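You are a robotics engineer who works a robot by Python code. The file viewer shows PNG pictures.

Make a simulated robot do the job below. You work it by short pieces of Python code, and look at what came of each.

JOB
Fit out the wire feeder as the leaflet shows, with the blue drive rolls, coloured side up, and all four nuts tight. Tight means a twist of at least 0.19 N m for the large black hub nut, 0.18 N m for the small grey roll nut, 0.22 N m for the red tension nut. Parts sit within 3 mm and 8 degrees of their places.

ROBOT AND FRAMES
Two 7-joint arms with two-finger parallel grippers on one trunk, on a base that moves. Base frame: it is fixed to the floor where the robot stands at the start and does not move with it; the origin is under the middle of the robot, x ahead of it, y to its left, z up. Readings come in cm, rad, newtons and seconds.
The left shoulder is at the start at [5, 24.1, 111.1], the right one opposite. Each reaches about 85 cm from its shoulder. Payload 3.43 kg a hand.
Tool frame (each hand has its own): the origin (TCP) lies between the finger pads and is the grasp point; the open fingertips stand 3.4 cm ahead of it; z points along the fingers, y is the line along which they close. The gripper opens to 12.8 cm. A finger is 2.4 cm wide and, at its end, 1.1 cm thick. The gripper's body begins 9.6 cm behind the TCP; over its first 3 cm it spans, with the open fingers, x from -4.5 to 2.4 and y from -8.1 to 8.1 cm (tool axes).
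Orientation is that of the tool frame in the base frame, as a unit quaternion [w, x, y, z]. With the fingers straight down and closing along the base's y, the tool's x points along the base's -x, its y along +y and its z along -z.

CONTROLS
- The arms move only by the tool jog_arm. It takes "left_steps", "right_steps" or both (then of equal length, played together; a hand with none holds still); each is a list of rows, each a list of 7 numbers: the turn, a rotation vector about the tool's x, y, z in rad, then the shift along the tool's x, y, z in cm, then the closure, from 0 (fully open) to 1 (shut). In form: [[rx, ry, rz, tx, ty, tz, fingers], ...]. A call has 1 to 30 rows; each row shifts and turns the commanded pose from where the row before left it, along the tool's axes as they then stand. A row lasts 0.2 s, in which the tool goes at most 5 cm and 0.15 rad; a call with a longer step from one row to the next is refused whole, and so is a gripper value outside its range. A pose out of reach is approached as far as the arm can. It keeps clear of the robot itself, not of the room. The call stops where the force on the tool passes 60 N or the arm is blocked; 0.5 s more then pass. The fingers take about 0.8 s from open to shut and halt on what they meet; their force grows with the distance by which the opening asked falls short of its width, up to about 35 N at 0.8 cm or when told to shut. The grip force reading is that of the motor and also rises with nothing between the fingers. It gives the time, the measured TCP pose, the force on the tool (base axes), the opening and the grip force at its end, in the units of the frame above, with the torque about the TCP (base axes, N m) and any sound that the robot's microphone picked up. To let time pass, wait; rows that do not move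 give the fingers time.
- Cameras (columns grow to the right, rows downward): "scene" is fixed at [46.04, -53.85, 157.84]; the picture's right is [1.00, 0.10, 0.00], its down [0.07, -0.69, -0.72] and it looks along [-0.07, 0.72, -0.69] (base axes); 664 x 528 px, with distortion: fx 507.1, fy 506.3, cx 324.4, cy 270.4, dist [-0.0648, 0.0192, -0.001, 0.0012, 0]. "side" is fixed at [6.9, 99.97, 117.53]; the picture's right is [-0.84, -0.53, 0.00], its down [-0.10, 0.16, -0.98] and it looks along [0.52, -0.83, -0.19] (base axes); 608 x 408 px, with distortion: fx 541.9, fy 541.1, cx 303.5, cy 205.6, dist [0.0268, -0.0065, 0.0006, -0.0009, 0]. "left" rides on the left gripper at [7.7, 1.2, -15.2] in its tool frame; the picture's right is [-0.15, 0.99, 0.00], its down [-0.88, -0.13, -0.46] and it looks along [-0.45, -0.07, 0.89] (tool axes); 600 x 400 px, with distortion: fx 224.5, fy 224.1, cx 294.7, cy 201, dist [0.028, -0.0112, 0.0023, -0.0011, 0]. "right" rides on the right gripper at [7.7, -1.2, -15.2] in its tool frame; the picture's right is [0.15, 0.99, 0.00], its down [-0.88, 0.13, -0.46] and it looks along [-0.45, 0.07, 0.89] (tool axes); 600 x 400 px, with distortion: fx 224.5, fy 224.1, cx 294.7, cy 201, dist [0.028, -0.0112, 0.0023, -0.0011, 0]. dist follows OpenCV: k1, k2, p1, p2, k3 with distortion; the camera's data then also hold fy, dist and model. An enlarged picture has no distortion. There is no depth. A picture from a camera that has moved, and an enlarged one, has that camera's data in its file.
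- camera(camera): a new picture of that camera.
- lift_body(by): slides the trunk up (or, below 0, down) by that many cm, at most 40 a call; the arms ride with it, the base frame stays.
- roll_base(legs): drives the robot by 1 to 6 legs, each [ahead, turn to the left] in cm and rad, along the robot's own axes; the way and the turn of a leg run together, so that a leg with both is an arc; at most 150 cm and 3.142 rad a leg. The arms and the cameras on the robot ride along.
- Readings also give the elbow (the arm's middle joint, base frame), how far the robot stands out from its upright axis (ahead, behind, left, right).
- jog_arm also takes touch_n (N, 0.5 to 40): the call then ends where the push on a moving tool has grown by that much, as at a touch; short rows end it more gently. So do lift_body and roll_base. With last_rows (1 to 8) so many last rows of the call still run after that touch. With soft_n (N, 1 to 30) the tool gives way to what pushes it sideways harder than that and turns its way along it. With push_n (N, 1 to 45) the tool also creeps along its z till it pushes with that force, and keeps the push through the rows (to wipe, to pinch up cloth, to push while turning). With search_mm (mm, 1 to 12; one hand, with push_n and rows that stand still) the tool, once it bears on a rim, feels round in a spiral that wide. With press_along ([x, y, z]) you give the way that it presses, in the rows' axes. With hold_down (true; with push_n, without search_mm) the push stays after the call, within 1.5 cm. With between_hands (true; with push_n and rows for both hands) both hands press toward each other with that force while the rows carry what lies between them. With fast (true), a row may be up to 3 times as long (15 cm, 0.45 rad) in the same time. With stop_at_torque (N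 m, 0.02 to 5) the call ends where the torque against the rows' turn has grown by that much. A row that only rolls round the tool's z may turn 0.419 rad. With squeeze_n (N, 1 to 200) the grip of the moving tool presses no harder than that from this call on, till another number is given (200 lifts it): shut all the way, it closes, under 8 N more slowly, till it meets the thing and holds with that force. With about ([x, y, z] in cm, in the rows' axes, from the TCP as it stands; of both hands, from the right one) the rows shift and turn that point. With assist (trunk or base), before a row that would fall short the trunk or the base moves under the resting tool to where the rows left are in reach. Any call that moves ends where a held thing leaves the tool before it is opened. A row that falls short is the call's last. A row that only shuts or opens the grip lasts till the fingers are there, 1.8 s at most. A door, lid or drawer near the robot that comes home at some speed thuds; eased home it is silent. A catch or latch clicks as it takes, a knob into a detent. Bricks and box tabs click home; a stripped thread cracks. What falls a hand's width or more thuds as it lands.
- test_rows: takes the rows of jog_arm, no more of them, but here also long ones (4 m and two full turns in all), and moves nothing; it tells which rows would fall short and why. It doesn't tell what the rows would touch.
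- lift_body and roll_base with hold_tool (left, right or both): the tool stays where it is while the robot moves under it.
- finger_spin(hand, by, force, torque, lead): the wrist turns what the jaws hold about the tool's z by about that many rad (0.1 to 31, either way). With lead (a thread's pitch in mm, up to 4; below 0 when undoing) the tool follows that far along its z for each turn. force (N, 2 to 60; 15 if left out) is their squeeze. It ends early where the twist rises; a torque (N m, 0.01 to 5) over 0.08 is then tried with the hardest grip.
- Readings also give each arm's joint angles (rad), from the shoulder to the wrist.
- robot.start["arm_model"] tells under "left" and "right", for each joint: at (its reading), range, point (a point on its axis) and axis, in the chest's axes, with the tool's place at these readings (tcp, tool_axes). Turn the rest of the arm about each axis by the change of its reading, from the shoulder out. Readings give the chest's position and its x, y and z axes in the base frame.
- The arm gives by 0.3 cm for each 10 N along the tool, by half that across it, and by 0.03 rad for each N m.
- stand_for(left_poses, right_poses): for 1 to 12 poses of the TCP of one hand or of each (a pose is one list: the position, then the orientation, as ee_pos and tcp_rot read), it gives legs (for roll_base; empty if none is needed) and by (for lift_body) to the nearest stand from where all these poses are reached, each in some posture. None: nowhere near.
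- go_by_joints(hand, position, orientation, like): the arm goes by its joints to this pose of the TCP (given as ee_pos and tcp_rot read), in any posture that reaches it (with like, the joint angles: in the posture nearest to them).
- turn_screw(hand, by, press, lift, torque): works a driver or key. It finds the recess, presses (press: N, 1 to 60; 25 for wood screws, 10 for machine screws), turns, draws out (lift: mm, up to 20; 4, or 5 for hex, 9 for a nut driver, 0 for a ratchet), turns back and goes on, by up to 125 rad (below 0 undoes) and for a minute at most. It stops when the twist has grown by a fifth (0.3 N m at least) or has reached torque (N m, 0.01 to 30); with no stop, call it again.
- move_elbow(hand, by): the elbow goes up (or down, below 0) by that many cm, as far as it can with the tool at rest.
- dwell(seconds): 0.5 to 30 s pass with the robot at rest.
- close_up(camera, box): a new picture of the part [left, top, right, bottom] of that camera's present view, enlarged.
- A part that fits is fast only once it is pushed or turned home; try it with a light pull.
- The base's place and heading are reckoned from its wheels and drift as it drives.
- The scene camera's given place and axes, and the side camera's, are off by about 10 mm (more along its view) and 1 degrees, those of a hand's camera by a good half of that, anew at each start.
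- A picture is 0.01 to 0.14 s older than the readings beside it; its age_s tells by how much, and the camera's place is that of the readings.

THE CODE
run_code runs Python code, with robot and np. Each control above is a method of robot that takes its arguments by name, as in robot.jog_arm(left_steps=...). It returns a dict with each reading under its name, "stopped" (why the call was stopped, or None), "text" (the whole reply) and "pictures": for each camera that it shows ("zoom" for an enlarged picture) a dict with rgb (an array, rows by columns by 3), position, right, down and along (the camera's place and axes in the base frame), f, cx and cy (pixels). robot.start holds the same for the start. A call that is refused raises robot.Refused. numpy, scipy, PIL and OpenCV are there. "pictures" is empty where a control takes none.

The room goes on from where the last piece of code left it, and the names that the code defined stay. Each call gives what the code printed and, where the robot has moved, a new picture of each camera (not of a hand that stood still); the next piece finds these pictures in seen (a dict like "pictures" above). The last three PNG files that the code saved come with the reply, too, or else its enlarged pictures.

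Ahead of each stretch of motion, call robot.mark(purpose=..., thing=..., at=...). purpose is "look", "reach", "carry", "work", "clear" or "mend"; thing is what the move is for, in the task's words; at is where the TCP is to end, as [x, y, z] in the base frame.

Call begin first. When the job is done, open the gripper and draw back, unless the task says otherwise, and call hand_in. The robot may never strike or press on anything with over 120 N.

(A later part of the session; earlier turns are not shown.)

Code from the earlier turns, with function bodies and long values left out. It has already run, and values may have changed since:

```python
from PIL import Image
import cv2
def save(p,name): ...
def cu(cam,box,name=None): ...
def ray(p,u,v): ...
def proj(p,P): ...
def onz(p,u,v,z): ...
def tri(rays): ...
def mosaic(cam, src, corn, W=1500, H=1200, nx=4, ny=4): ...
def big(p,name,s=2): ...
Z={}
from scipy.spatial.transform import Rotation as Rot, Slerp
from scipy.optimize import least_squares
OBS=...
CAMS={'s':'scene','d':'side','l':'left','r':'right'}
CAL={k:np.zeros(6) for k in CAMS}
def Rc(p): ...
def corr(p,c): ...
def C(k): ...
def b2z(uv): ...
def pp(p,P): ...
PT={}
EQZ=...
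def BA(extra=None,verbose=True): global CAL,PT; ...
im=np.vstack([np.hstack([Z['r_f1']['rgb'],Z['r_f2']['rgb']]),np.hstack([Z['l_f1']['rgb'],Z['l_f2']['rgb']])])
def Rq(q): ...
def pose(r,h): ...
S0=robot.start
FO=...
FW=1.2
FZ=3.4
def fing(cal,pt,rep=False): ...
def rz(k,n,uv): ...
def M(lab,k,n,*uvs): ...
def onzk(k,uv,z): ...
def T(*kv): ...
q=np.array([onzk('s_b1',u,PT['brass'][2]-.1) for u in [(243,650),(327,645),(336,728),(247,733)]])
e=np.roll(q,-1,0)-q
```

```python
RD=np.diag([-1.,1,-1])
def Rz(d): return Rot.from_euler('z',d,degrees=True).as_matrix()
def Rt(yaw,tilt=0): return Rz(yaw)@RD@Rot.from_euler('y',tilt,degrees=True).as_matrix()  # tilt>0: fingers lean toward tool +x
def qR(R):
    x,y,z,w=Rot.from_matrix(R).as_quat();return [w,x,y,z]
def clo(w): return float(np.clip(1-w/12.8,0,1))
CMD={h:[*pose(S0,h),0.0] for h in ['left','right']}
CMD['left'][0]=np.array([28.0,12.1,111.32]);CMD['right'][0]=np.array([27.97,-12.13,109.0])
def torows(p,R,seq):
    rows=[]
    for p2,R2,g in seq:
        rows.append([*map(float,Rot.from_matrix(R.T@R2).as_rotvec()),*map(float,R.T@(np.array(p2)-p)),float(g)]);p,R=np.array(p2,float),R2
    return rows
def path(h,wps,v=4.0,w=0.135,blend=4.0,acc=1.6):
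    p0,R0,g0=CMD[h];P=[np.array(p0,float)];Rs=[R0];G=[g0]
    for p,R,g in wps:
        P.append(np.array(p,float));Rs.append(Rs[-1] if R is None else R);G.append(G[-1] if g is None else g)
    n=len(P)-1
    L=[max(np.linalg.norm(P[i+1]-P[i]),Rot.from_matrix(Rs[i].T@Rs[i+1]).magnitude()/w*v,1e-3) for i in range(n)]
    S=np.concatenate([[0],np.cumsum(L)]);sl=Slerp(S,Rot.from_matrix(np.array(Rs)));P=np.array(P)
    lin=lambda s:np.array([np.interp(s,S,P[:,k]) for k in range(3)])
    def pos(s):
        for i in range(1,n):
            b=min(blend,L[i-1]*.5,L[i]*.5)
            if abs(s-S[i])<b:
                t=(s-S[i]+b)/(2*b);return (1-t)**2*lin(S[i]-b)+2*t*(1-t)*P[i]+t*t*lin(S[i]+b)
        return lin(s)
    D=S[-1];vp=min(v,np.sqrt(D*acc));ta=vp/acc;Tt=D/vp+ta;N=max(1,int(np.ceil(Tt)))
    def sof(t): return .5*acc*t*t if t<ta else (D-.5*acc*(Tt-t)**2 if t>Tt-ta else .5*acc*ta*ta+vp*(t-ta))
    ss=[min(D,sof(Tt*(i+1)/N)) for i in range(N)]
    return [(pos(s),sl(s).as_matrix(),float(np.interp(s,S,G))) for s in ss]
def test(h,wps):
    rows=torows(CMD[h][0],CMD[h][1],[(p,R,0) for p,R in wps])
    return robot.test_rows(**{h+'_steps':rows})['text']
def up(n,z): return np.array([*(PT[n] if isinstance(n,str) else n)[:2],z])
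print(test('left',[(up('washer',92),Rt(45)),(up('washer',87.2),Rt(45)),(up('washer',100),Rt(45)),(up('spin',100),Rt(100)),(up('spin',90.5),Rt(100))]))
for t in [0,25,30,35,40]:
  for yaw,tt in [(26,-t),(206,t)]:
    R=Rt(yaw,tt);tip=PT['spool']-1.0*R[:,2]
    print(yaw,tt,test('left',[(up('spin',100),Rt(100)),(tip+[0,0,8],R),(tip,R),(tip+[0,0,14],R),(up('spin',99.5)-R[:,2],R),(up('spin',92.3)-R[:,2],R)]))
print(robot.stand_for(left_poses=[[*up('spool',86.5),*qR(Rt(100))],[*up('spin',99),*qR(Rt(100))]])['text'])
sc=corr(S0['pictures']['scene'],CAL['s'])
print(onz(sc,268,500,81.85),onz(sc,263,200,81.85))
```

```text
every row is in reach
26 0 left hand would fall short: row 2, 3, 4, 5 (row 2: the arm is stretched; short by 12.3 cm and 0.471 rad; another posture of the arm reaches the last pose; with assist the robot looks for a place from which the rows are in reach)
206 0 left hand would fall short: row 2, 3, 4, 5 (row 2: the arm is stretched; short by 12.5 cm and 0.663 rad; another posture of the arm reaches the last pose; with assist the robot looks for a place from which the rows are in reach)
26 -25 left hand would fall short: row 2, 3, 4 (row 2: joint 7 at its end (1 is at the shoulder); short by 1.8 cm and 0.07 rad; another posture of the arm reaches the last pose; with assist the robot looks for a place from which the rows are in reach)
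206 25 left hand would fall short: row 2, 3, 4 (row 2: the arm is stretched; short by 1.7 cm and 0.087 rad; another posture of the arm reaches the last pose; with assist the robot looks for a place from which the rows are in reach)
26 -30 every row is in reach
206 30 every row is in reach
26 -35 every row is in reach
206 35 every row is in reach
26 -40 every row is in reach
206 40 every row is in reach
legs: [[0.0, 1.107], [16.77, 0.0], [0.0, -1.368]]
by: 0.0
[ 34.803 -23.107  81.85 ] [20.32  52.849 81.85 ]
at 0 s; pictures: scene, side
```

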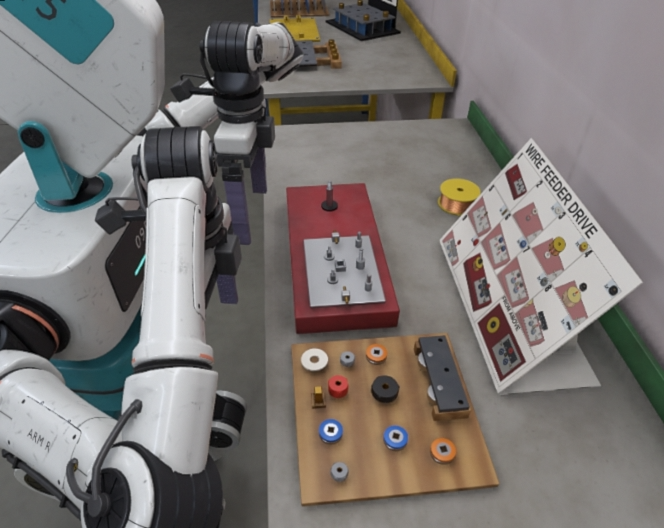

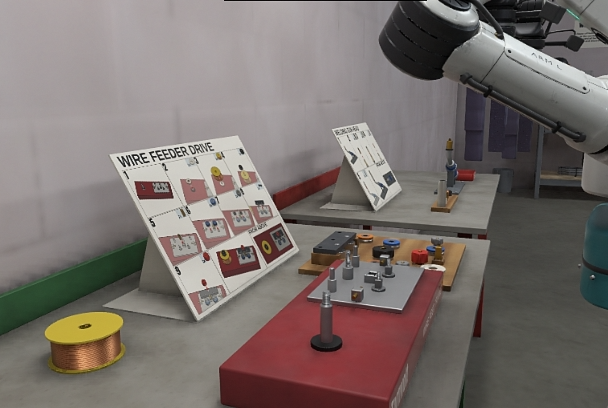

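```python
FA=10.72;U=Rz(FA)[:,0];V=Rz(FA)[:,1]
PT0=dict(PT)
sock=np.array([42.26,22.57,89.15])
def tt(h,n,z,y1,m,z2,y2,t=0):
    print(h,n if isinstance(n,str) else 'p',y1,y2,t,'->',test(h,[(up(n,100),Rt(y1,t)),(up(n,z),Rt(y1,t)),(up(n,99),Rt(y1,t)),(up(m,99),Rt(y2,t)),(up(m,z2),Rt(y2,t))])[:130])
tt('left','black',86.8,60,'spin',96,100)
tt('left','brass',88.5,100.7,sock,93,100.7)
tt('right','brass',88.5,-79.3,sock,93,-79.3)
tt('left','blue1',86.7,86,'studL',91.5,100.7)
tt('left','blue2',86.7,77,'studR',91.5,100.7)
tt('right','blue1',86.7,-94,'studL',91.5,-79.3)
tt('right','blue2',86.7,-103,'studR',91.5,-79.3)
tt('left','greyB',86.7,90,'studR',93,100)
tt('right','greyB',86.7,-90,'studR',93,-79.3)
tt('left','red',86.7,60,'studC',95,100)
for t in [0,10,20]:
    off=-3.0*Rt(100.7,t)[:,2]
    tt('left',PT['hC']-.5*U+off,86+off[2],100.7,PT['studC']-.5*U+off,90+off[2],100.7,t)
```

```text
left black 60 100 0 -> every row is in reach
left brass 100.7 100.7 0 -> every row is in reach
right brass -79.3 -79.3 0 -> right hand would fall short: row 4, 5 (row 4: the arm would meet the robot's body; short by 7.2 cm and 0.0 rad; no clear posture r
left blue1 86 100.7 0 -> every row is in reach
left blue2 77 100.7 0 -> left hand would fall short: row 1, 2, 3 (row 1: the arm would meet the robot's body; short by 3.5 cm and 0.122 rad; another postur
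right blue1 -94 -79.3 0 -> right hand would fall short: row 4, 5 (row 4: the arm would meet the robot's body; short by 10.4 cm and 0.07 rad; no clear posture
right blue2 -103 -79.3 0 -> right hand would fall short: row 4, 5 (row 4: the arm would meet the robot's body; short by 4.0 cm and 0.052 rad; no clear posture
left greyB 90 100 0 -> left hand would fall short: row 1, 2, 3 (row 1: the arm would meet the robot's body; short by 5.5 cm and 0.227 rad; another postur
right greyB -90 -79.3 0 -> right hand would fall short: row 4, 5 (row 4: the arm would meet the robot's body; short by 3.5 cm and 0.017 rad; no clear posture
left red 60 100 0 -> every row is in reach
left p 100.7 100.7 0 -> left hand would fall short: row 1, 2, 3 (row 1: the arm would meet the robot's body; short by 2.2 cm and 0.105 rad; another postur
left p 100.7 100.7 10 -> every row is in reach
left p 100.7 100.7 20 -> every row is in reach
at 0 s; pictures: scene, side
```

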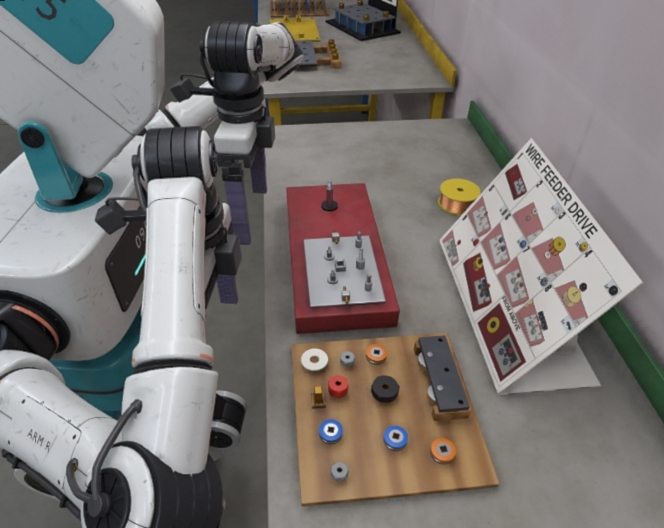

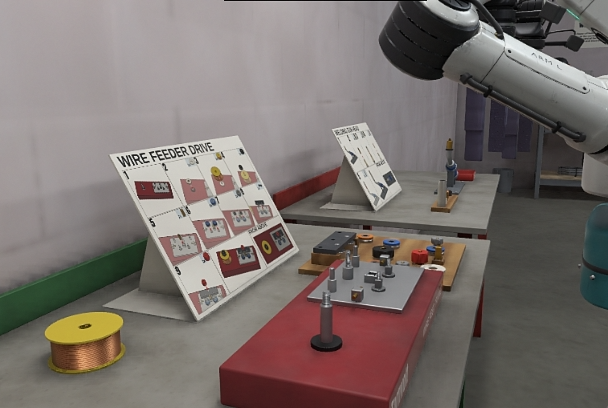

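```python
def test2(th,wps):
    A=Rz(np.degrees(-th));return test('left',[(A@p,A@R) for p,R in wps])[:150]
for th in [-0.22,-0.3,-0.38]:
    print('turn',th)
    def tt(n,z,y1,m,z2,y2,t=0):
        print(' ',n if isinstance(n,str) else 'p',y1,y2,t,'->',test2(th,[(up(n,100),Rt(y1,t)),(up(n,z),Rt(y1,t)),(up(n,99),Rt(y1,t)),(up(m,100),Rt(y2,t)),(up(m,z2),Rt(y2,t))]))
    tt('washer',87,45,'spin',90.5,100)
    tt('blue1',86.7,86,'studL',91.5,100.7)
    tt('blue2',86.7,77,'studR',91.5,100.7)
    tt('greyB',86.7,90,'studR',93,100)
    tt('hC',88,100.7,'studC',92,100.7)
    for t in [15,20,25]: tt('spool',87,210,'spin',93,210,t)
```

```text
turn -0.22
  washer 45 100 0 -> every row is in reach
  blue1 86 100.7 0 -> every row is in reach
  blue2 77 100.7 0 -> every row is in reach
  greyB 90 100 0 -> every row is in reach
  hC 100.7 100.7 0 -> every row is in reach
  spool 210 210 15 -> left hand would fall short: row 1, 2, 3, 4, 5 (row 1: joint 6, 7 at its end (1 is at the shoulder); short by 43.7 cm and 1.606 rad; another posture of
  spool 210 210 20 -> left hand would fall short: row 1, 2, 3, 4, 5 (row 1: joint 6, 7 at its end (1 is at the shoulder); short by 43.6 cm and 1.606 rad; another posture of
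  spool 210 210 25 -> left hand would fall short: row 1, 2, 3, 4, 5 (row 1: joint 6, 7 at its end (1 is at the shoulder); short by 43.4 cm and 1.606 rad; another posture of
turn -0.3
  washer 45 100 0 -> every row is in reach
  blue1 86 100.7 0 -> every row is in reach
  blue2 77 100.7 0 -> every row is in reach
  greyB 90 100 0 -> every row is in reach
  hC 100.7 100.7 0 -> every row is in reach
  spool 210 210 15 -> left hand would fall short: row 1, 2, 3, 4, 5 (row 1: joint 6, 7 at its end (1 is at the shoulder); short by 44.7 cm and 1.553 rad; another posture of
  spool 210 210 20 -> left hand would fall short: row 1, 2, 3, 4, 5 (row 1: joint 6, 7 at its end (1 is at the shoulder); short by 44.5 cm and 1.536 rad; another posture of
  spool 210 210 25 -> left hand would fall short: row 1, 2, 3, 4, 5 (row 1: joint 6, 7 at its end (1 is at the shoulder); short by 44.3 cm and 1.553 rad; another posture of
turn -0.38
  washer 45 100 0 -> every row is in reach
  blue1 86 100.7 0 -> every row is in reach
  blue2 77 100.7 0 -> every row is in reach
  greyB 90 100 0 -> every row is in reach
  hC 100.7 100.7 0 -> every row is in reach
  spool 210 210 15 -> left hand would fall short: row 1, 2, 3, 4, 5 (row 1: joint 6, 7 at its end (1 is at the shoulder); short by 45.8 cm and 1.484 rad; another posture of
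  spool 210 210 20 -> left hand would fall short: row 1, 2, 3, 4, 5 (row 1: joint 6, 7 at its end (1 is at the shoulder); short by 45.6 cm and 1.501 rad; another posture of
  spool 210 210 25 -> left hand would fall short: row 1, 2, 3, 4, 5 (row 1: joint 6, 7 at its end (1 is at the shoulder); short by 45.4 cm and 1.484 rad; another posture of
at 0 s; pictures: scene, side
```

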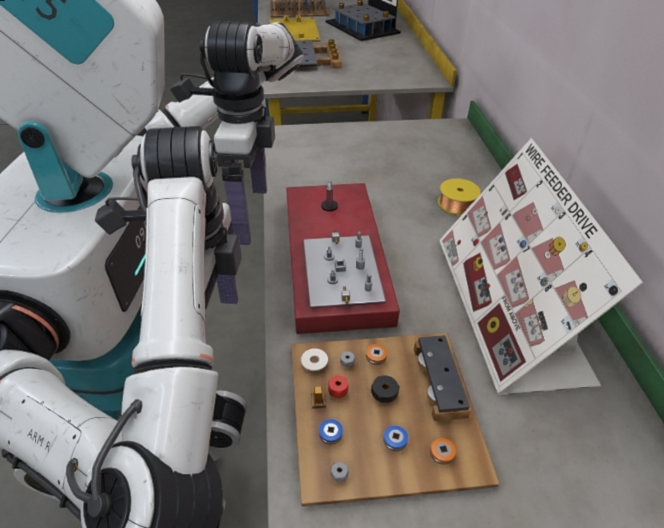

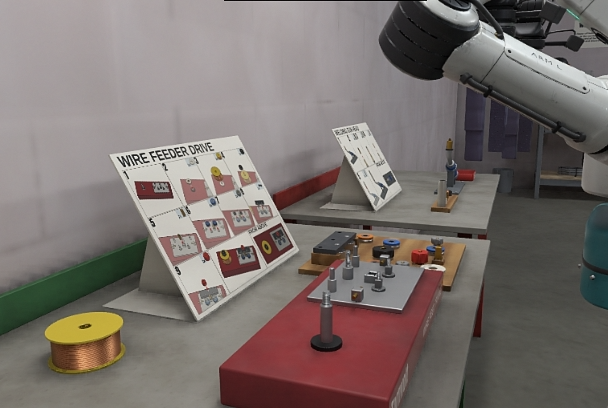

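```python
robot.mark(purpose='reach',thing='white washer',at=[30.3,3.3,111.3])
r=robot.roll_base(legs=[[0,-0.3]]);print(r['text']);S1=r
```

```text
clock: 1.6
left_ee_pos: [30.31, 3.1, 111.33]
left_tcp_rot: [0.001, 0.152, 0.988, 0.0]
left_force: [0.6, 0.5, -0.6]
left_wrist_torque: [0.02, 0.02, -0.03]
left_gripper_width: 12.79
left_finger_force: 0.1
left_joint angles: [2.065, 0.607, -1.225, 2.047, -0.887, 1.888, -1.513]
left_elbow: [38.75, 30.02, 124.16]
right_ee_pos: [23.1, -20.09, 108.95]
right_tcp_rot: [0.0, 0.152, 0.988, 0.0]
right_force: [0.1, 0.1, 0.0]
right_wrist_torque: [0.04, -0.03, -0.02]
right_gripper_width: 12.79
right_finger_force: 0.1
right_joint angles: [1.817, 0.543, -1.014, 2.107, -0.991, 2.011, -1.382]
right_elbow: [18.22, -46.42, 118.82]
trunk travel left (down, up): [-28.3, 11.9]
robot x, y, heading: [0.23, 0.07, -0.303]
stands out: [37.9, 28.0, 46.8, 45.6]
chest position: [0.1, -0.03, 111.12]
chest axes: [[0.9535, -0.3014, 0.0], [0.3014, 0.9535, 0.0001], [0.0, -0.0001, 1.0]]
at 2 s; pictures: scene, right, left, side
```

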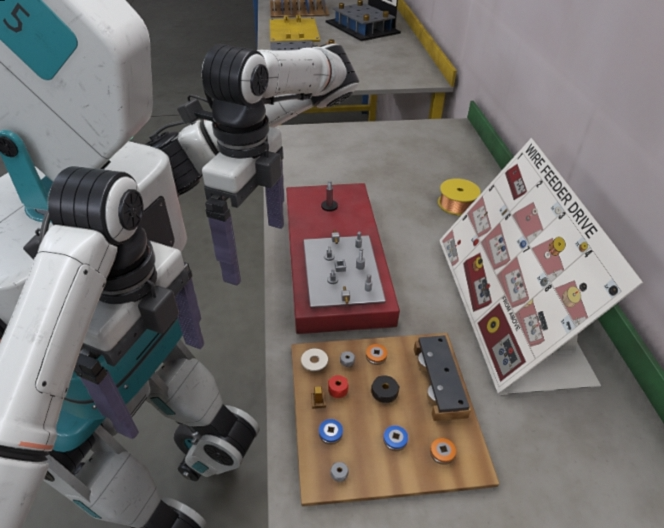

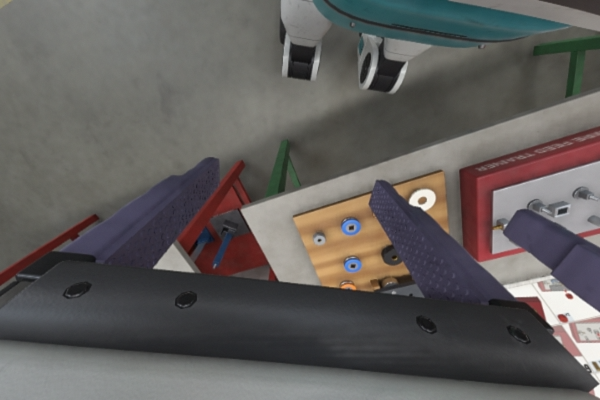

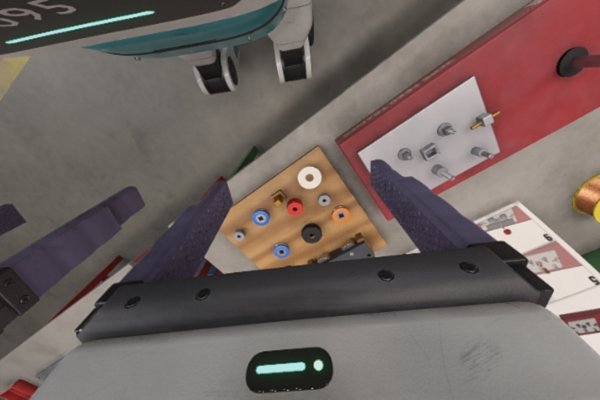

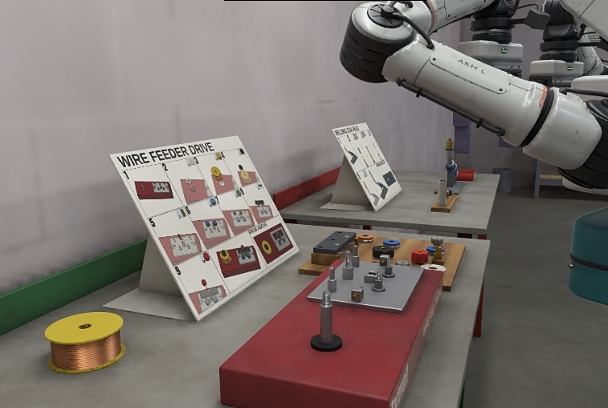

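```python
_p,_R=pose(S0,'left');_c=corr(S0['pictures']['left'],CAL['l'])
HEp=_R.T@(_c['position']-_p);HER=_R.T@Rc(_c)
_Rtrue=np.array(S0['arm_model']['left']['tool_axes']).T
NOMR=_Rtrue.T@Rc(S0['pictures']['left'])
print(HEp)
ST=S1
def toolR(pic): return Rc(pic)@NOMR.T
def fix(cam,p):
    if cam=='scene': return corr(p,CAL['s'])
    if cam=='side': return corr(p,CAL['d'])
    if cam=='right': return corr(p,CAL['r'])
    R=toolR(p);q=dict(p);q['position']=np.array(ST['left_ee_pos'])+R@HEp;q['right'],q['down'],q['along']=(R@HER).T;q['tp']=np.array(ST['left_ee_pos']);q['tR']=R;return q
def zoomat(cam,P,half,hz=0):
    full=fix(cam,robot.camera(camera=cam)['pictures'][cam]) if cam in('left','right') else fix(cam,S0['pictures'][cam])
    ring=np.array([[np.cos(t)*half,np.sin(t)*half,s*hz] for t in np.arange(12)*np.pi/6 for s in(-1,1)])
    uv=proj(full,np.array(P)+ring);H,W=full['rgb'].shape[:2]
    box=[max(0,int(uv[:,0].min())),max(0,int(uv[:,1].min())),min(W,int(uv[:,0].max()+1)),min(H,int(uv[:,1].max()+1))]
    for i in(0,1):
        if box[i+2]-box[i]<40: m=(box[i]+box[i+2])//2;box[i]=max(0,m-20);box[i+2]=min((W,H)[i],m+20)
    return fix(cam,cu(cam,box))
def ortho(p,P,half,n=400):
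    g=(np.arange(n)-(n-1)/2)*2*half/n;X,Y=np.meshgrid(g,-g)
    W=np.stack([P[0]+X,P[1]+Y,np.full_like(X,P[2])],-1).reshape(-1,3)
    uv,_=pp(p,W);uv=uv.reshape(n,n,2).astype(np.float32)
    return cv2.remap(np.asarray(p['rgb']).astype(np.uint8),uv[...,0],uv[...,1],cv2.INTER_CUBIC)
from scipy.ndimage import map_coordinates,gaussian_filter
def fitc(p,P,r,win=0.25,ang=None,fixr=False,feat=None,sign=0):
    im=np.asarray(p['rgb']).astype(float)
    if feat is not None: im=feat(im)[...,None]
    im=gaussian_filter(im,(.7,.7,0));c=np.array(P,float)
    th=np.radians(np.arange(0,360,4) if ang is None else np.array(ang));D=np.stack([np.cos(th),np.sin(th),0*th],1)
    for it,w in enumerate([win,win*.6,min(win,.08)]):
        rs=np.arange(r-w,r+w,0.005);W=c+D[:,None]*rs[None,:,None];uv,_=pp(p,W.reshape(-1,3))
        v=np.stack([map_coordinates(im[...,k],[uv[:,1],uv[:,0]],order=3,mode='nearest') for k in range(im.shape[2])],-1).reshape(len(th),len(rs),-1)
        g=np.gradient(v,axis=1);g=np.linalg.norm(g,axis=2) if sign==0 else sign*g[...,0]
        E=W[np.arange(len(th)),g.argmax(1)][:,:2]
        s=least_squares(lambda x:np.linalg.norm(E-x[:2],axis=1)-(r if fixr else x[2]),[c[0],c[1],r],loss='cauchy',f_scale=0.015)
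        c[:2]=s.x[:2];r=r if fixr else s.x[2]
    return c,r,float(np.mean(abs(s.fun)<0.025))
def tile(p,P,half,circ=(),lab='',n=400,gam=1):
    im=ortho(p,P,half,n);im=(255*(im/255.)**gam).astype(np.uint8);k=n/2/half
    f=lambda Q:(int(round(((Q[0]-P[0])*k+(n-1)/2)*16)),int(round((-(Q[1]-P[1])*k+(n-1)/2)*16)))
    cv2.drawMarker(im,(n//2,n//2),(255,0,255),cv2.MARKER_CROSS,12,1)
    for Q,r in circ: cv2.circle(im,f(Q),int(r*k*16),(0,255,0),1,cv2.LINE_AA,4)
    cv2.putText(im,lab,(4,16),0,.55,(255,255,0),1);return im
def sheet(ts,name,cols=3):
    ts=list(ts)
    while len(ts)%cols: ts.append(np.zeros_like(ts[0]))
    Image.fromarray(np.vstack([np.hstack(ts[i:i+cols]) for i in range(0,len(ts),cols)])).save(name)
RAD=dict(washer=.92,blue1=1.1,blue2=1.1,or1=1.1,or2=1.1,black=.64,red=.53,greyA=.43,greyB=.43)
def marks(cam,ns,name='a.png',win=.25):
    ts=[];out={}
    for n in ns:
        p=zoomat(cam,PT[n],2.6);c,r_,q=fitc(p,PT[n],RAD[n],win);print(cam,n,c-PT[n],round(r_,3),q);ts.append(tile(p,PT[n],2.6,[(c,r_)],cam+' '+n));out[n]=(c,p)
    sheet(ts,name,4);return out
m1=marks('left',['washer','blue1','blue2','or1','black','red','greyA','greyB'])
ms=marks('scene',['washer','blue1','blue2','or1','or2','black','red','greyA','greyB'],'b.png',.12)
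```

```text
[  7.809   0.962 -15.461]
left washer [-0.061 -0.199  0.   ] 0.829 0.9333333333333333
left blue1 [-0.131 -0.214  0.   ] 1.097 1.0
left blue2 [-0.151 -0.277  0.   ] 1.097 1.0
left or1 [-0.089 -0.279  0.   ] 1.096 1.0
left black [-0.21  -0.233  0.   ] 0.534 1.0
left red [-0.095 -0.221  0.   ] 0.534 1.0
left greyA [-0.064 -0.232  0.   ] 0.434 1.0
left greyB [-0.16  -0.219  0.   ] 0.431 1.0
scene washer [ 0.021 -0.029  0.   ] 0.834 1.0
scene blue1 [-0.009 -0.011  0.   ] 1.101 1.0
scene blue2 [-0.002 -0.017  0.   ] 1.101 1.0
scene or1 [0.001 0.001 0.   ] 1.101 1.0
scene or2 [ 0.004 -0.031  0.   ] 1.101 1.0
scene black [-0.012 -0.005  0.   ] 0.634 0.7444444444444445
scene red [-0.012 -0.013  0.   ] 0.537 1.0
scene greyA [0.011 0.015 0.   ] 0.437 1.0
scene greyB [-0.02  -0.016  0.   ] 0.437 1.0
at 2 s; pictures: a.png, b.png
```

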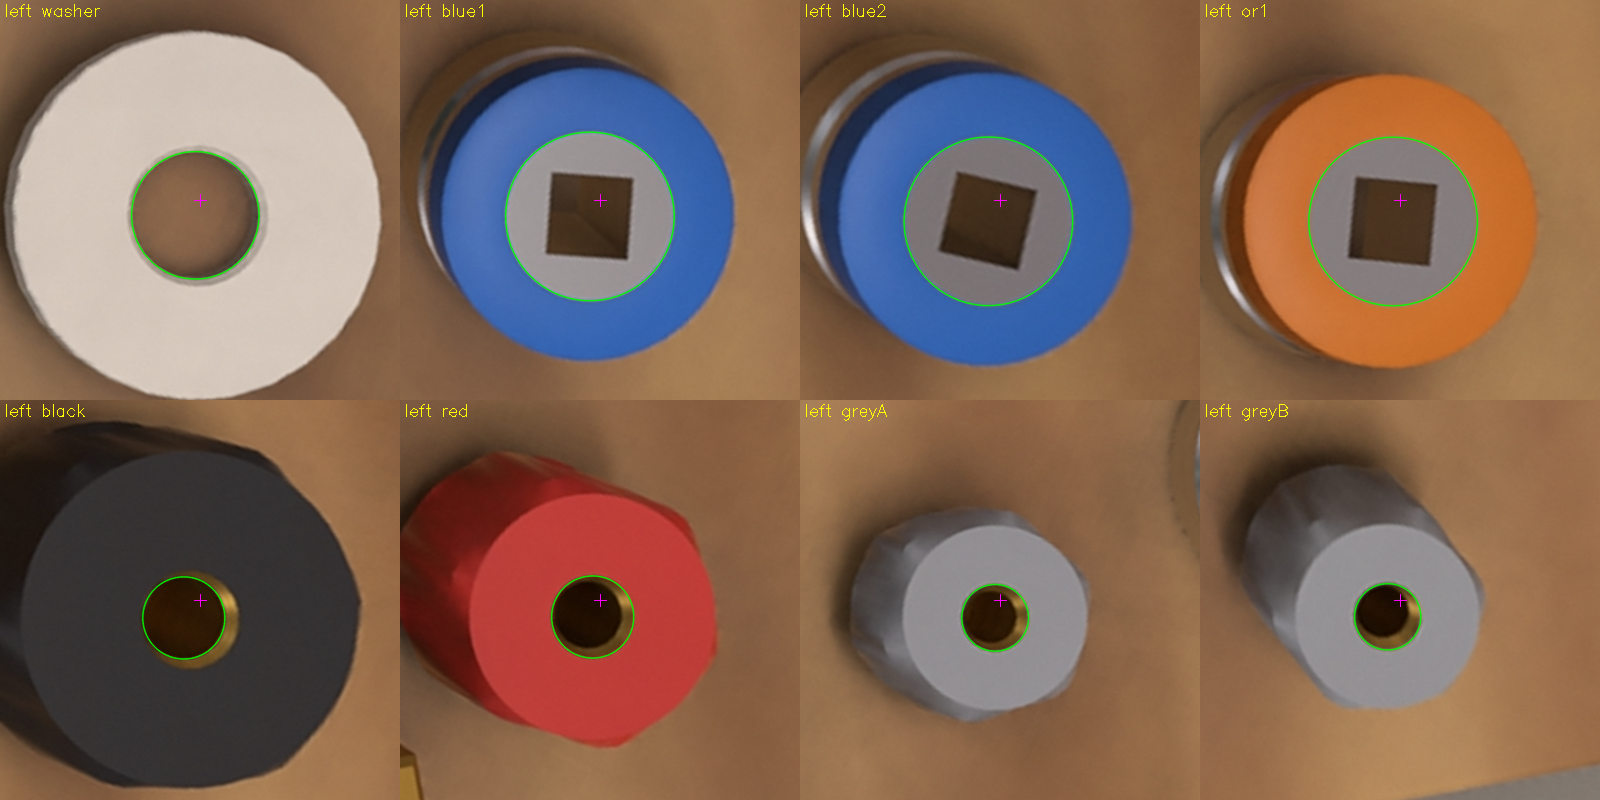

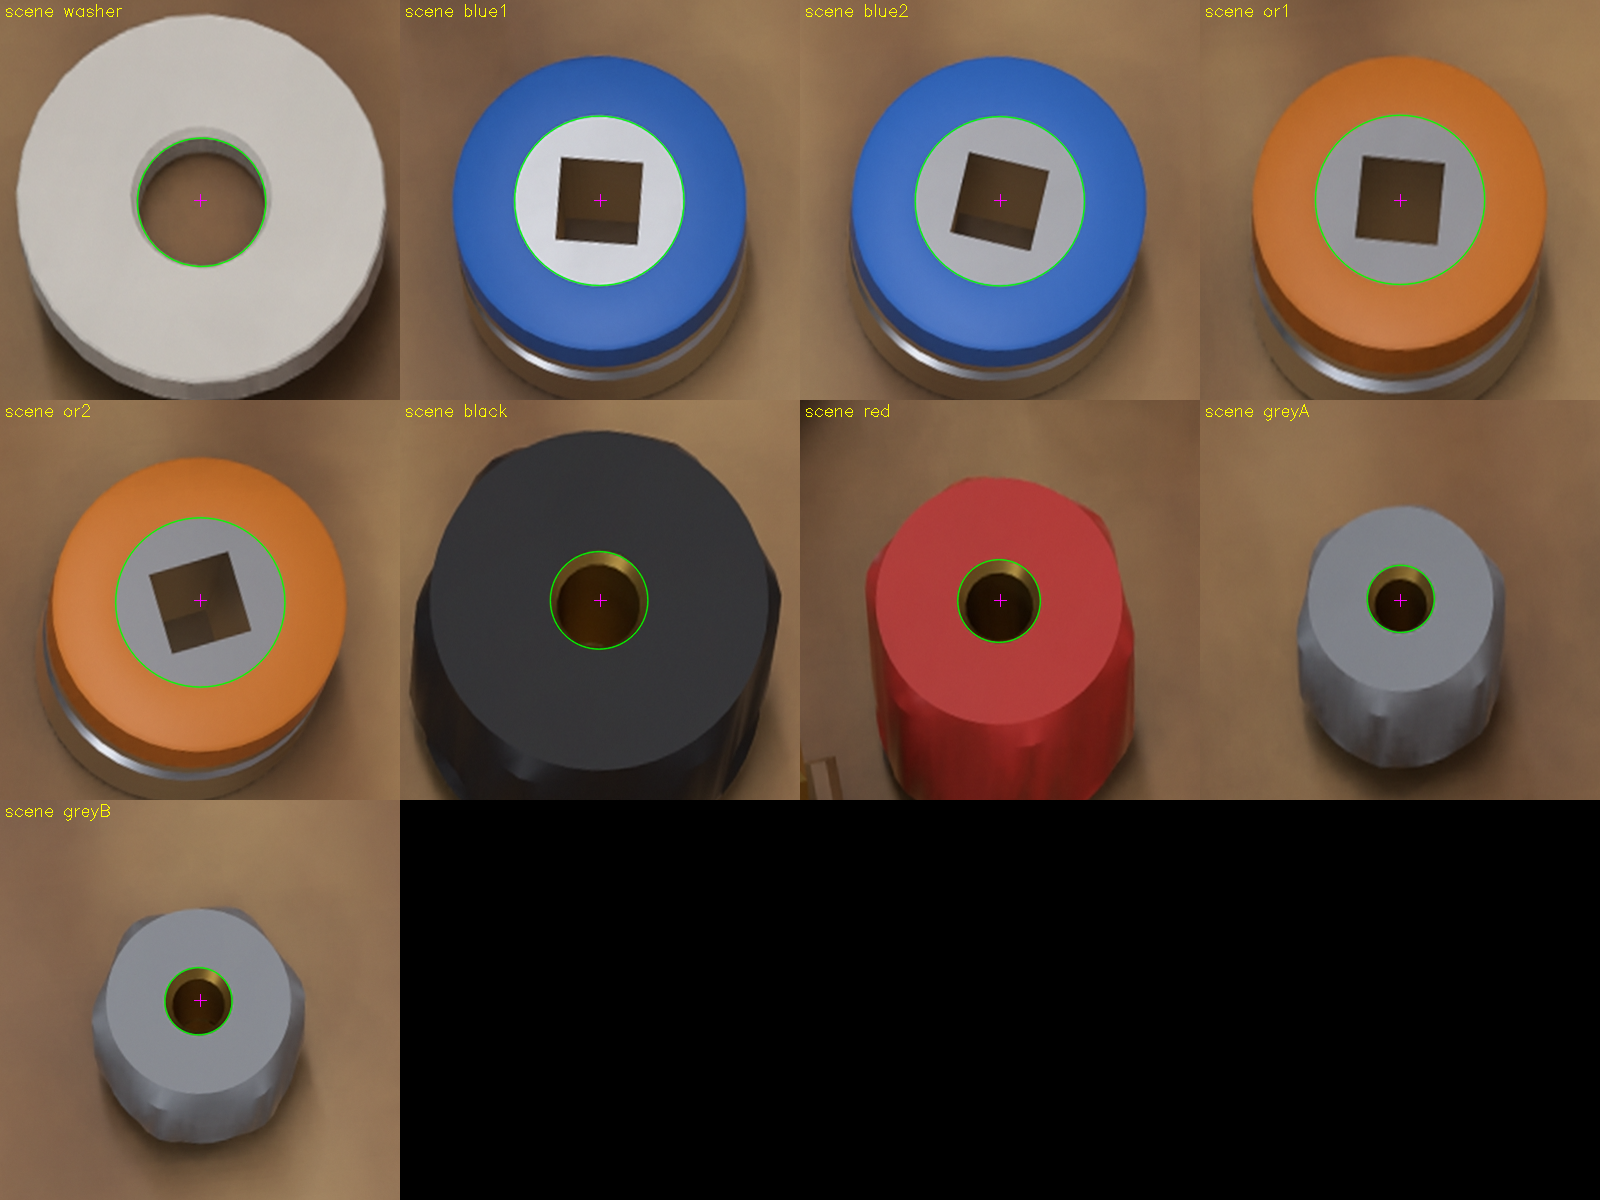

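```python
for n in ms:
    if n!='washer': PT[n]=ms[n][0]
PT['washer']=np.array([39.195,1.655,84.47])
DR=[-0.22,np.array([-0.09,-0.06,0])]
def v2r(P): return Rz(DR[0])@np.array(P,float)+DR[1]
def r2v(P): return Rz(-DR[0])@(np.array(P,float)-DR[1])
CMD['left']=[np.array(S1['left_ee_pos']),toolR(seen['left']),0.0]
LOG=[]
def rep(r):
    global ST;ST=r;p,R=pose(r,'left')
    if 'left' in r['pictures']: R=toolR(r['pictures']['left'])
    LOG.append((p,R,CMD['left'][0].copy(),CMD['left'][1].copy()))
    print('t',r['clock'],'stop:',r['stopped'],'| pos',p,'err',p-CMD['left'][0],'roterr(deg)',np.degrees(Rot.from_matrix(R@CMD['left'][1].T).as_rotvec()),'\n  F',r['left_force'],'T',r['left_wrist_torque'],'w',r['left_gripper_width'],'gf',r['left_finger_force'],'q',r['left_joint angles'],'chest',r['chest position'])
    for l in r['text'].split('\n'):
        if not l.startswith(('clock','left_','right_','trunk','robot x','stands','chest')): print('  >',l)
def run(seq,**kw):
    rows=torows(CMD['left'][0],CMD['left'][1],seq);assert len(rows)<=30,len(rows)
    r=robot.jog_arm(left_steps=rows,**kw);CMD['left']=[np.array(seq[-1][0],float),seq[-1][1],seq[-1][2]];rep(r);return r
def go(wps,v=4.0,acc=1.6,blend=4.0,tail=(),check=True,**kw):
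    seq=path('left',wps,v=v,acc=acc,blend=blend)
    seq+=[(seq[-1][0],seq[-1][1],g) for g in tail]
    if check:
        t=robot.test_rows(left_steps=torows(CMD['left'][0],CMD['left'][1],seq))['text'];assert t.startswith('every'),t
    return run(seq,**kw)
def mark(p,t,at): robot.mark(purpose=p,thing=t,at=[round(float(x),2) for x in at])
W=v2r(PT['washer'])
mark('reach','white washer',up(W,87.2))
r=go([(up(W-[1,0,0],95),Rt(38),clo(6.8)),(up(W,90),Rt(45),clo(6.6))])
```

```text
t 4.2 stop: None | pos [39.21  1.32 89.93] err [ 0.099 -0.124 -0.07 ] roterr(deg) [ 0.044 -0.106 -0.078] 
  F [-0.4, -0.4, -1.3] T [0.02, -0.05, 0.03] w 6.67 gf 0.0 q [1.862, 0.674, -1.808, 2.098, -1.4, 1.415, -0.668] chest [0.1, -0.02, 111.08]
  > left joints allow a turn about the tool's z of: [2.269, -4.014]
at 4 s; pictures: scene, left, side
```

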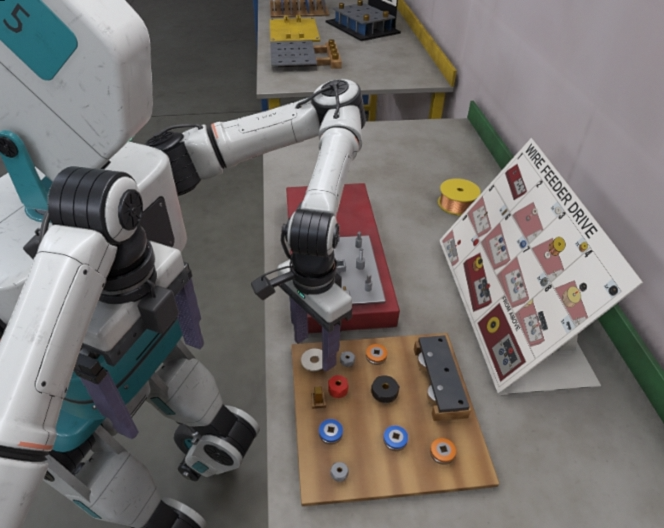

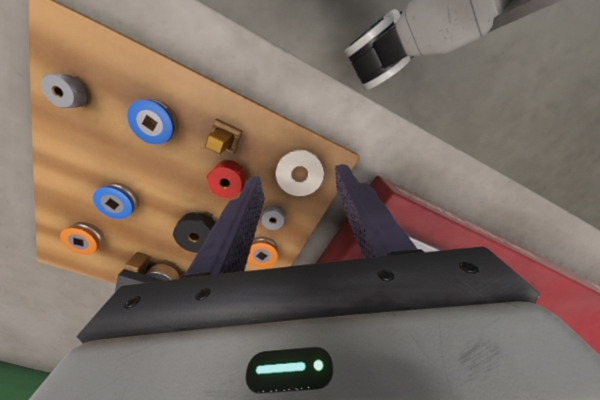

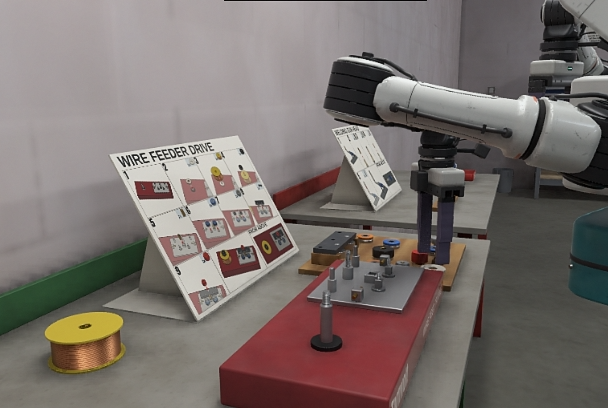

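```python
def fix(cam,p):
    if cam=='scene': return corr(p,CAL['s'])
    if cam=='side': return corr(p,CAL['d'])
    if cam=='right': return corr(p,CAL['r'])
    R=Rz(-DR[0])@toolR(p);q=dict(p);tp=r2v(ST['left_ee_pos']);q['position']=tp+R@HEp;q['right'],q['down'],q['along']=(R@HER).T;q['tp']=tp;q['tR']=R;return q
RAD.update(washer=2.38,red=1.6,greyA=1.2,greyB=1.2)
m2=marks('left',['washer','blue1','blue2','or2','red','greyA','greyB'],win=.2)
def view(cam,P,half,hz,pts=(),circ=(),s=1.5,gam=.75):
    p=zoomat(cam,P,half,hz);im=cv2.resize((255*(p['rgb']/255.)**gam).astype(np.uint8),None,fx=s,fy=s,interpolation=cv2.INTER_CUBIC)
    f=lambda Q:np.round(((pp(p,Q)[0]+.5)*s-.5)*16).astype(np.int32)
    for Q in pts: cv2.circle(im,tuple(map(int,f(Q)[0])),40,(0,255,0),-1,cv2.LINE_AA,4)
    for c in circ:
        Q,r_=c[:2];A=c[2] if len(c)>2 else np.eye(3)
        th=np.arange(0,360,8)*np.pi/180
        for u in f(np.array(Q)+r_*np.stack([np.cos(th),np.sin(th),0*th],1)@A.T): cv2.circle(im,tuple(map(int,u)),18,(0,255,0),-1,cv2.LINE_AA,4)
    return p,im
def tool():
    p=fix('left',robot.camera(camera='left')['pictures']['left']);return p['tp'],p['tR']
def corners(tp,tR,w=None):
    w=ST['left_gripper_width'] if w is None else w
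    return [tp+tR@np.array([sx*1.18,sy*w/2,FZ]) for sx in(1,-1) for sy in(1,-1)]
def row(ims,name):
    H=max(i.shape[0] for i in ims);Image.fromarray(np.hstack([np.pad(i,((0,H-i.shape[0]),(0,0),(0,0))) for i in ims])).save(name)
tp,tR=tool();print(tp)
vs=[view(c,tp+tR[:,2]*3.8,4.2,1,corners(tp,tR),s=1.4) for c in['scene','side']]
row([v[1] for v in vs],'b.png')
```

```text
left washer [-0.02  -0.043  0.   ] 2.374 0.7333333333333333
left blue1 [-0.04   0.058  0.   ] 1.091 1.0
left blue2 [-0.127  0.021  0.   ] 1.089 1.0
left or2 [-0.209  0.031  0.   ] 1.088 1.0
left red [-0.038 -0.009  0.   ] 1.588 0.8444444444444444
left greyA [-0.046 -0.076  0.   ] 1.193 0.9666666666666667
left greyB [-0.058  0.109  0.   ] 1.192 0.9666666666666667
[39.294  1.531 89.93 ]
at 4 s; pictures: a.png, b.png
```

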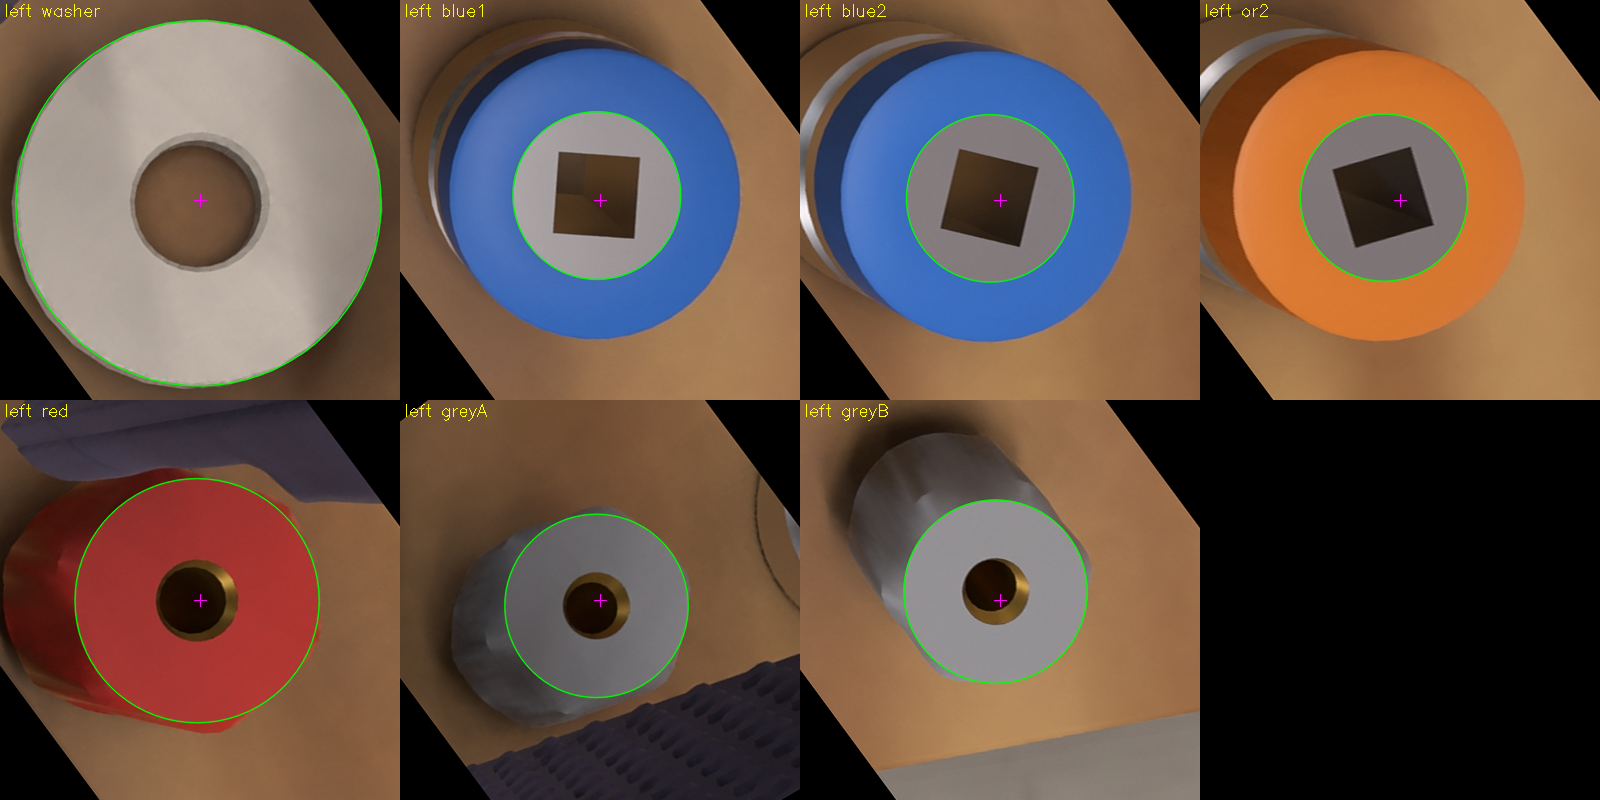

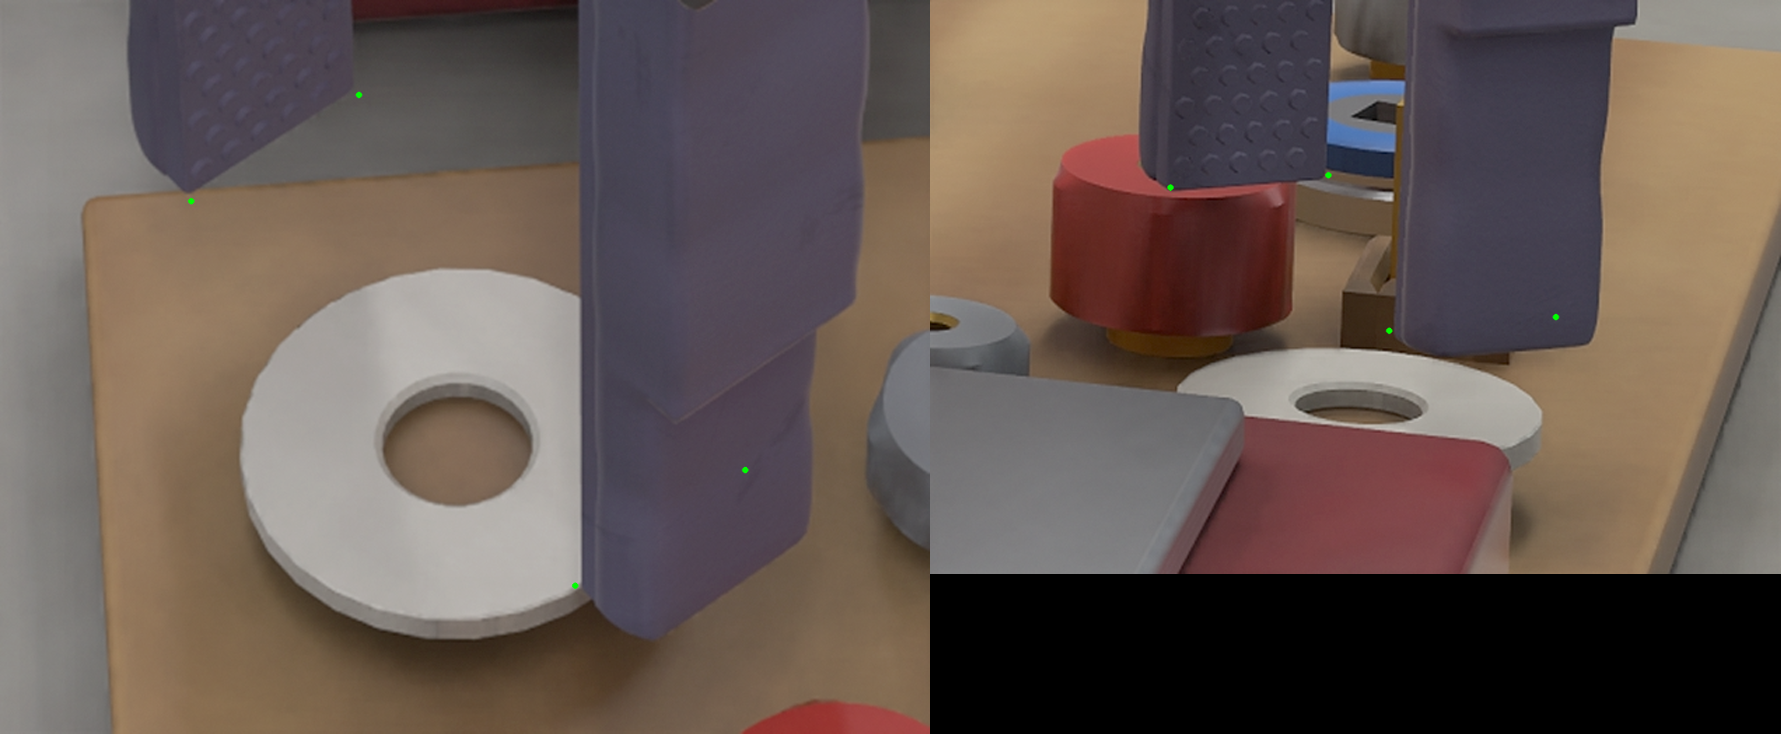

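```python
STATES={0:(np.array(S0['left_ee_pos']),toolR(S0['pictures']['left']),False),1:(np.array(S1['left_ee_pos']),m1['red'][1]['tR'],True),2:(np.array(ST['left_ee_pos']),toolR(seen['left']),True)}
O2=[]
def nrm(p,uv): return np.array([(uv[0]-p['cx'])/p['f'],(uv[1]-p['cy'])/p['f']])
for k,o in OBS.items():
    for n,uv in o.items():
        if n=='washer' or n not in PT: continue
        O2.append((k[0],0,nrm(Z[k],b2z(uv)),n,0.2 if 'leaf' in k else 0.02))
for k,h,st,sx,sy,uv in FO:
    if h=='left': O2.append((k[0],0,nrm(Z[k],uv),('f',sx,sy,12.79),0.025))
for sid,m,c in [(1,m1,'l'),(0,ms,'s'),(2,m2,'l')]:
    for n,(P,p) in m.items():
        if n=='washer' or (n=='black' and c=='l'): continue
        O2.append((c,sid,nrm(p,pp(p,P)[0][0]),n,0.007))
def v2z(uv,s): return (np.array(uv,float)+.5)/s-.5
O2+=[('s',2,nrm(vs[0][0],v2z((189,194),1.4)),('f',1,1,6.67),.03),('s',2,nrm(vs[0][0],v2z((355,89),1.4)),('f',-1,1,6.67),.03),
     ('d',2,nrm(vs[1][0],v2z((1170-930,190),1.4)),('f',-1,-1,6.67),.03),('d',2,nrm(vs[1][0],v2z((1327-930,177),1.4)),('f',1,-1,6.67),.03)]
HE=np.concatenate([Rot.from_matrix(NOMR.T@HER).as_rotvec(),HEp])
def BA2():
    global HE,HEp,HER,DR,FW,SN
    names=sorted({o[3] for o in O2 if isinstance(o[3],str)});sids=sorted(STATES)
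    x0=np.concatenate([CAL['s'],CAL['d'],CAL['r'],HE,[DR[0],*DR[1][:2],FW],np.zeros(3*len(sids))]+[PT[n] for n in names])
    k0=28+3*len(sids)
    def res(x,rp=False):
        pt={n:x[k0+3*i:k0+3*i+3] for i,n in enumerate(names)};cam={}
        for i,c in enumerate('sdr'):
            q=corr(S0['pictures'][CAMS[c]],x[6*i:6*i+6]);cam[c]=(q['position'],np.stack([q['right'],q['down'],q['along']],1))
        heR=NOMR@Rot.from_rotvec(x[18:21]).as_matrix();A=Rz(-x[24]);tl={}
        for i,s in enumerate(sids):
            p,R,dr=STATES[s];p=p+x[28+3*i:31+3*i]
            tl[s]=(A@(p-[x[25],x[26],0]),A@R) if dr else (p,R)
        r=[]
        for c,s,xy,n,sg in O2:
            P=pt[n] if isinstance(n,str) else tl[s][0]+tl[s][1]@np.array([n[1]*x[27],n[2]*n[3]/2,FZ])
            o,R=cam[c] if c!='l' else (tl[s][0]+tl[s][1]@x[21:24],tl[s][1]@heR)
            v=R.T@(P-o);e=(v[:2]-xy*v[2]);r+=list(e/sg)
            if rp and np.linalg.norm(e)>2.2*sg: print('  res',c,s,n,e*10)
        for i,s in enumerate([1,1,.55]): r+=list(x[6*i:6*i+3]/(.012*s))+list(x[6*i+3:6*i+6]/(np.array([.6,.6,1.2])*s))
        r+=list(x[18:21]/.007)+list((x[21:24]-[7.7,1.2,-15.2])/.5)+list(x[28:k0]/.04)
        for m,n in EQZ: r.append((pt[m][2]-pt[n][2])/(0.2 if m[:2]=='lc' else 0.005))
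        r.append((np.linalg.norm(pt['pinL']-pt['pinR'])-13)/.02)
        return np.array(r)
    x=least_squares(res,x0).x;res(x,True)
    for i,c in enumerate('sdr'): CAL[c]=x[6*i:6*i+6]
    HE=x[18:24];HEp=HE[3:];HER=NOMR@Rot.from_rotvec(HE[:3]).as_matrix();DR=[x[24],np.array([x[25],x[26],0])];FW=x[27]
    print('HE',HE,'DR',DR,'FW',FW,'noise',x[28:k0])
    for i,n in enumerate(names):
        P=x[k0+3*i:k0+3*i+3]
        if n[:2]!='lc': print(n,P,P-PT[n])
        PT[n]=P
BA2()
for c in ['scene','left']:
    p=zoomat(c,PT['washer'],2.7);c_,r_,q=fitc(p,PT['washer'],.93,.06,ang=range(-30,150,4) if c=='scene' else range(-70,110,4));print(c,c_,r_,q)
print(tool()[0])
```

```text
res l 0 ('f', -1, -1, 12.79) [ 0.577 -0.215]
HE [ -0.001  -0.008  -0.001   7.804   0.962 -15.554] DR [np.float64(-0.30243677935533775), array([-0.008, -0.028,  0.   ])] FW 1.1713116425992791 noise [-0.003 -0.004 -0.074  0.026 -0.037 -0.02  -0.026  0.037  0.095]
black [51.664 -3.456 85.341] [-0.141  0.016  0.073]
blue1 [ 43.165 -11.931  84.544] [-0.101  0.057  0.075]
blue2 [ 53.469 -12.129  84.544] [-0.148  0.045  0.078]
brass [40.563 -6.162 86.75 ] [-0.097  0.032  0.084]
greyA [44.93   2.433 84.949] [-0.127 -0.003  0.085]
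greyB [ 45.016 -18.664  84.948] [-0.099  0.079  0.087]
hC [61.936 -0.093 86.617] [-0.192 -0.01   0.047]
hL [61.322  6.396 86.617] [-0.193 -0.032  0.047]
hR [63.73  -6.355 86.616] [-0.199  0.012  0.048]
or1 [50.11   4.303 84.544] [-0.151 -0.009  0.073]
or2 [ 60.793 -13.725  84.541] [-0.187  0.049  0.071]
pinL [45.534 29.804 91.51 ] [-0.121 -0.077  0.043]
pinR [47.956 17.038 91.511] [-0.122 -0.039  0.042]
red [43.719 -3.822 85.753] [-0.104  0.035  0.077]
rivL [59.277  2.996 86.707] [-0.179 -0.017  0.054]
rivR [60.582 -3.884 86.708] [-0.184  0.004  0.053]
spin [38.101 44.57  93.995] [-0.102 -0.099  0.053]
spool [69.931 55.757 86.432] [-0.281 -0.216  0.021]
studC [46.165 23.305 92.535] [-0.118 -0.048  0.04 ]
studL [39.63  25.644 90.682] [-0.098 -0.055  0.06 ]
studR [40.931 18.763 90.681] [-0.101 -0.033  0.06 ]
scene [39.102  1.603 84.47 ] 0.9104613051445691 0.7111111111111111
left [39.116  1.65  84.47 ] 0.9116533146720729 1.0
[39.211  1.555 89.93 ]
at 4 s; pictures: 156_zoom.png, 158_zoom.png
```

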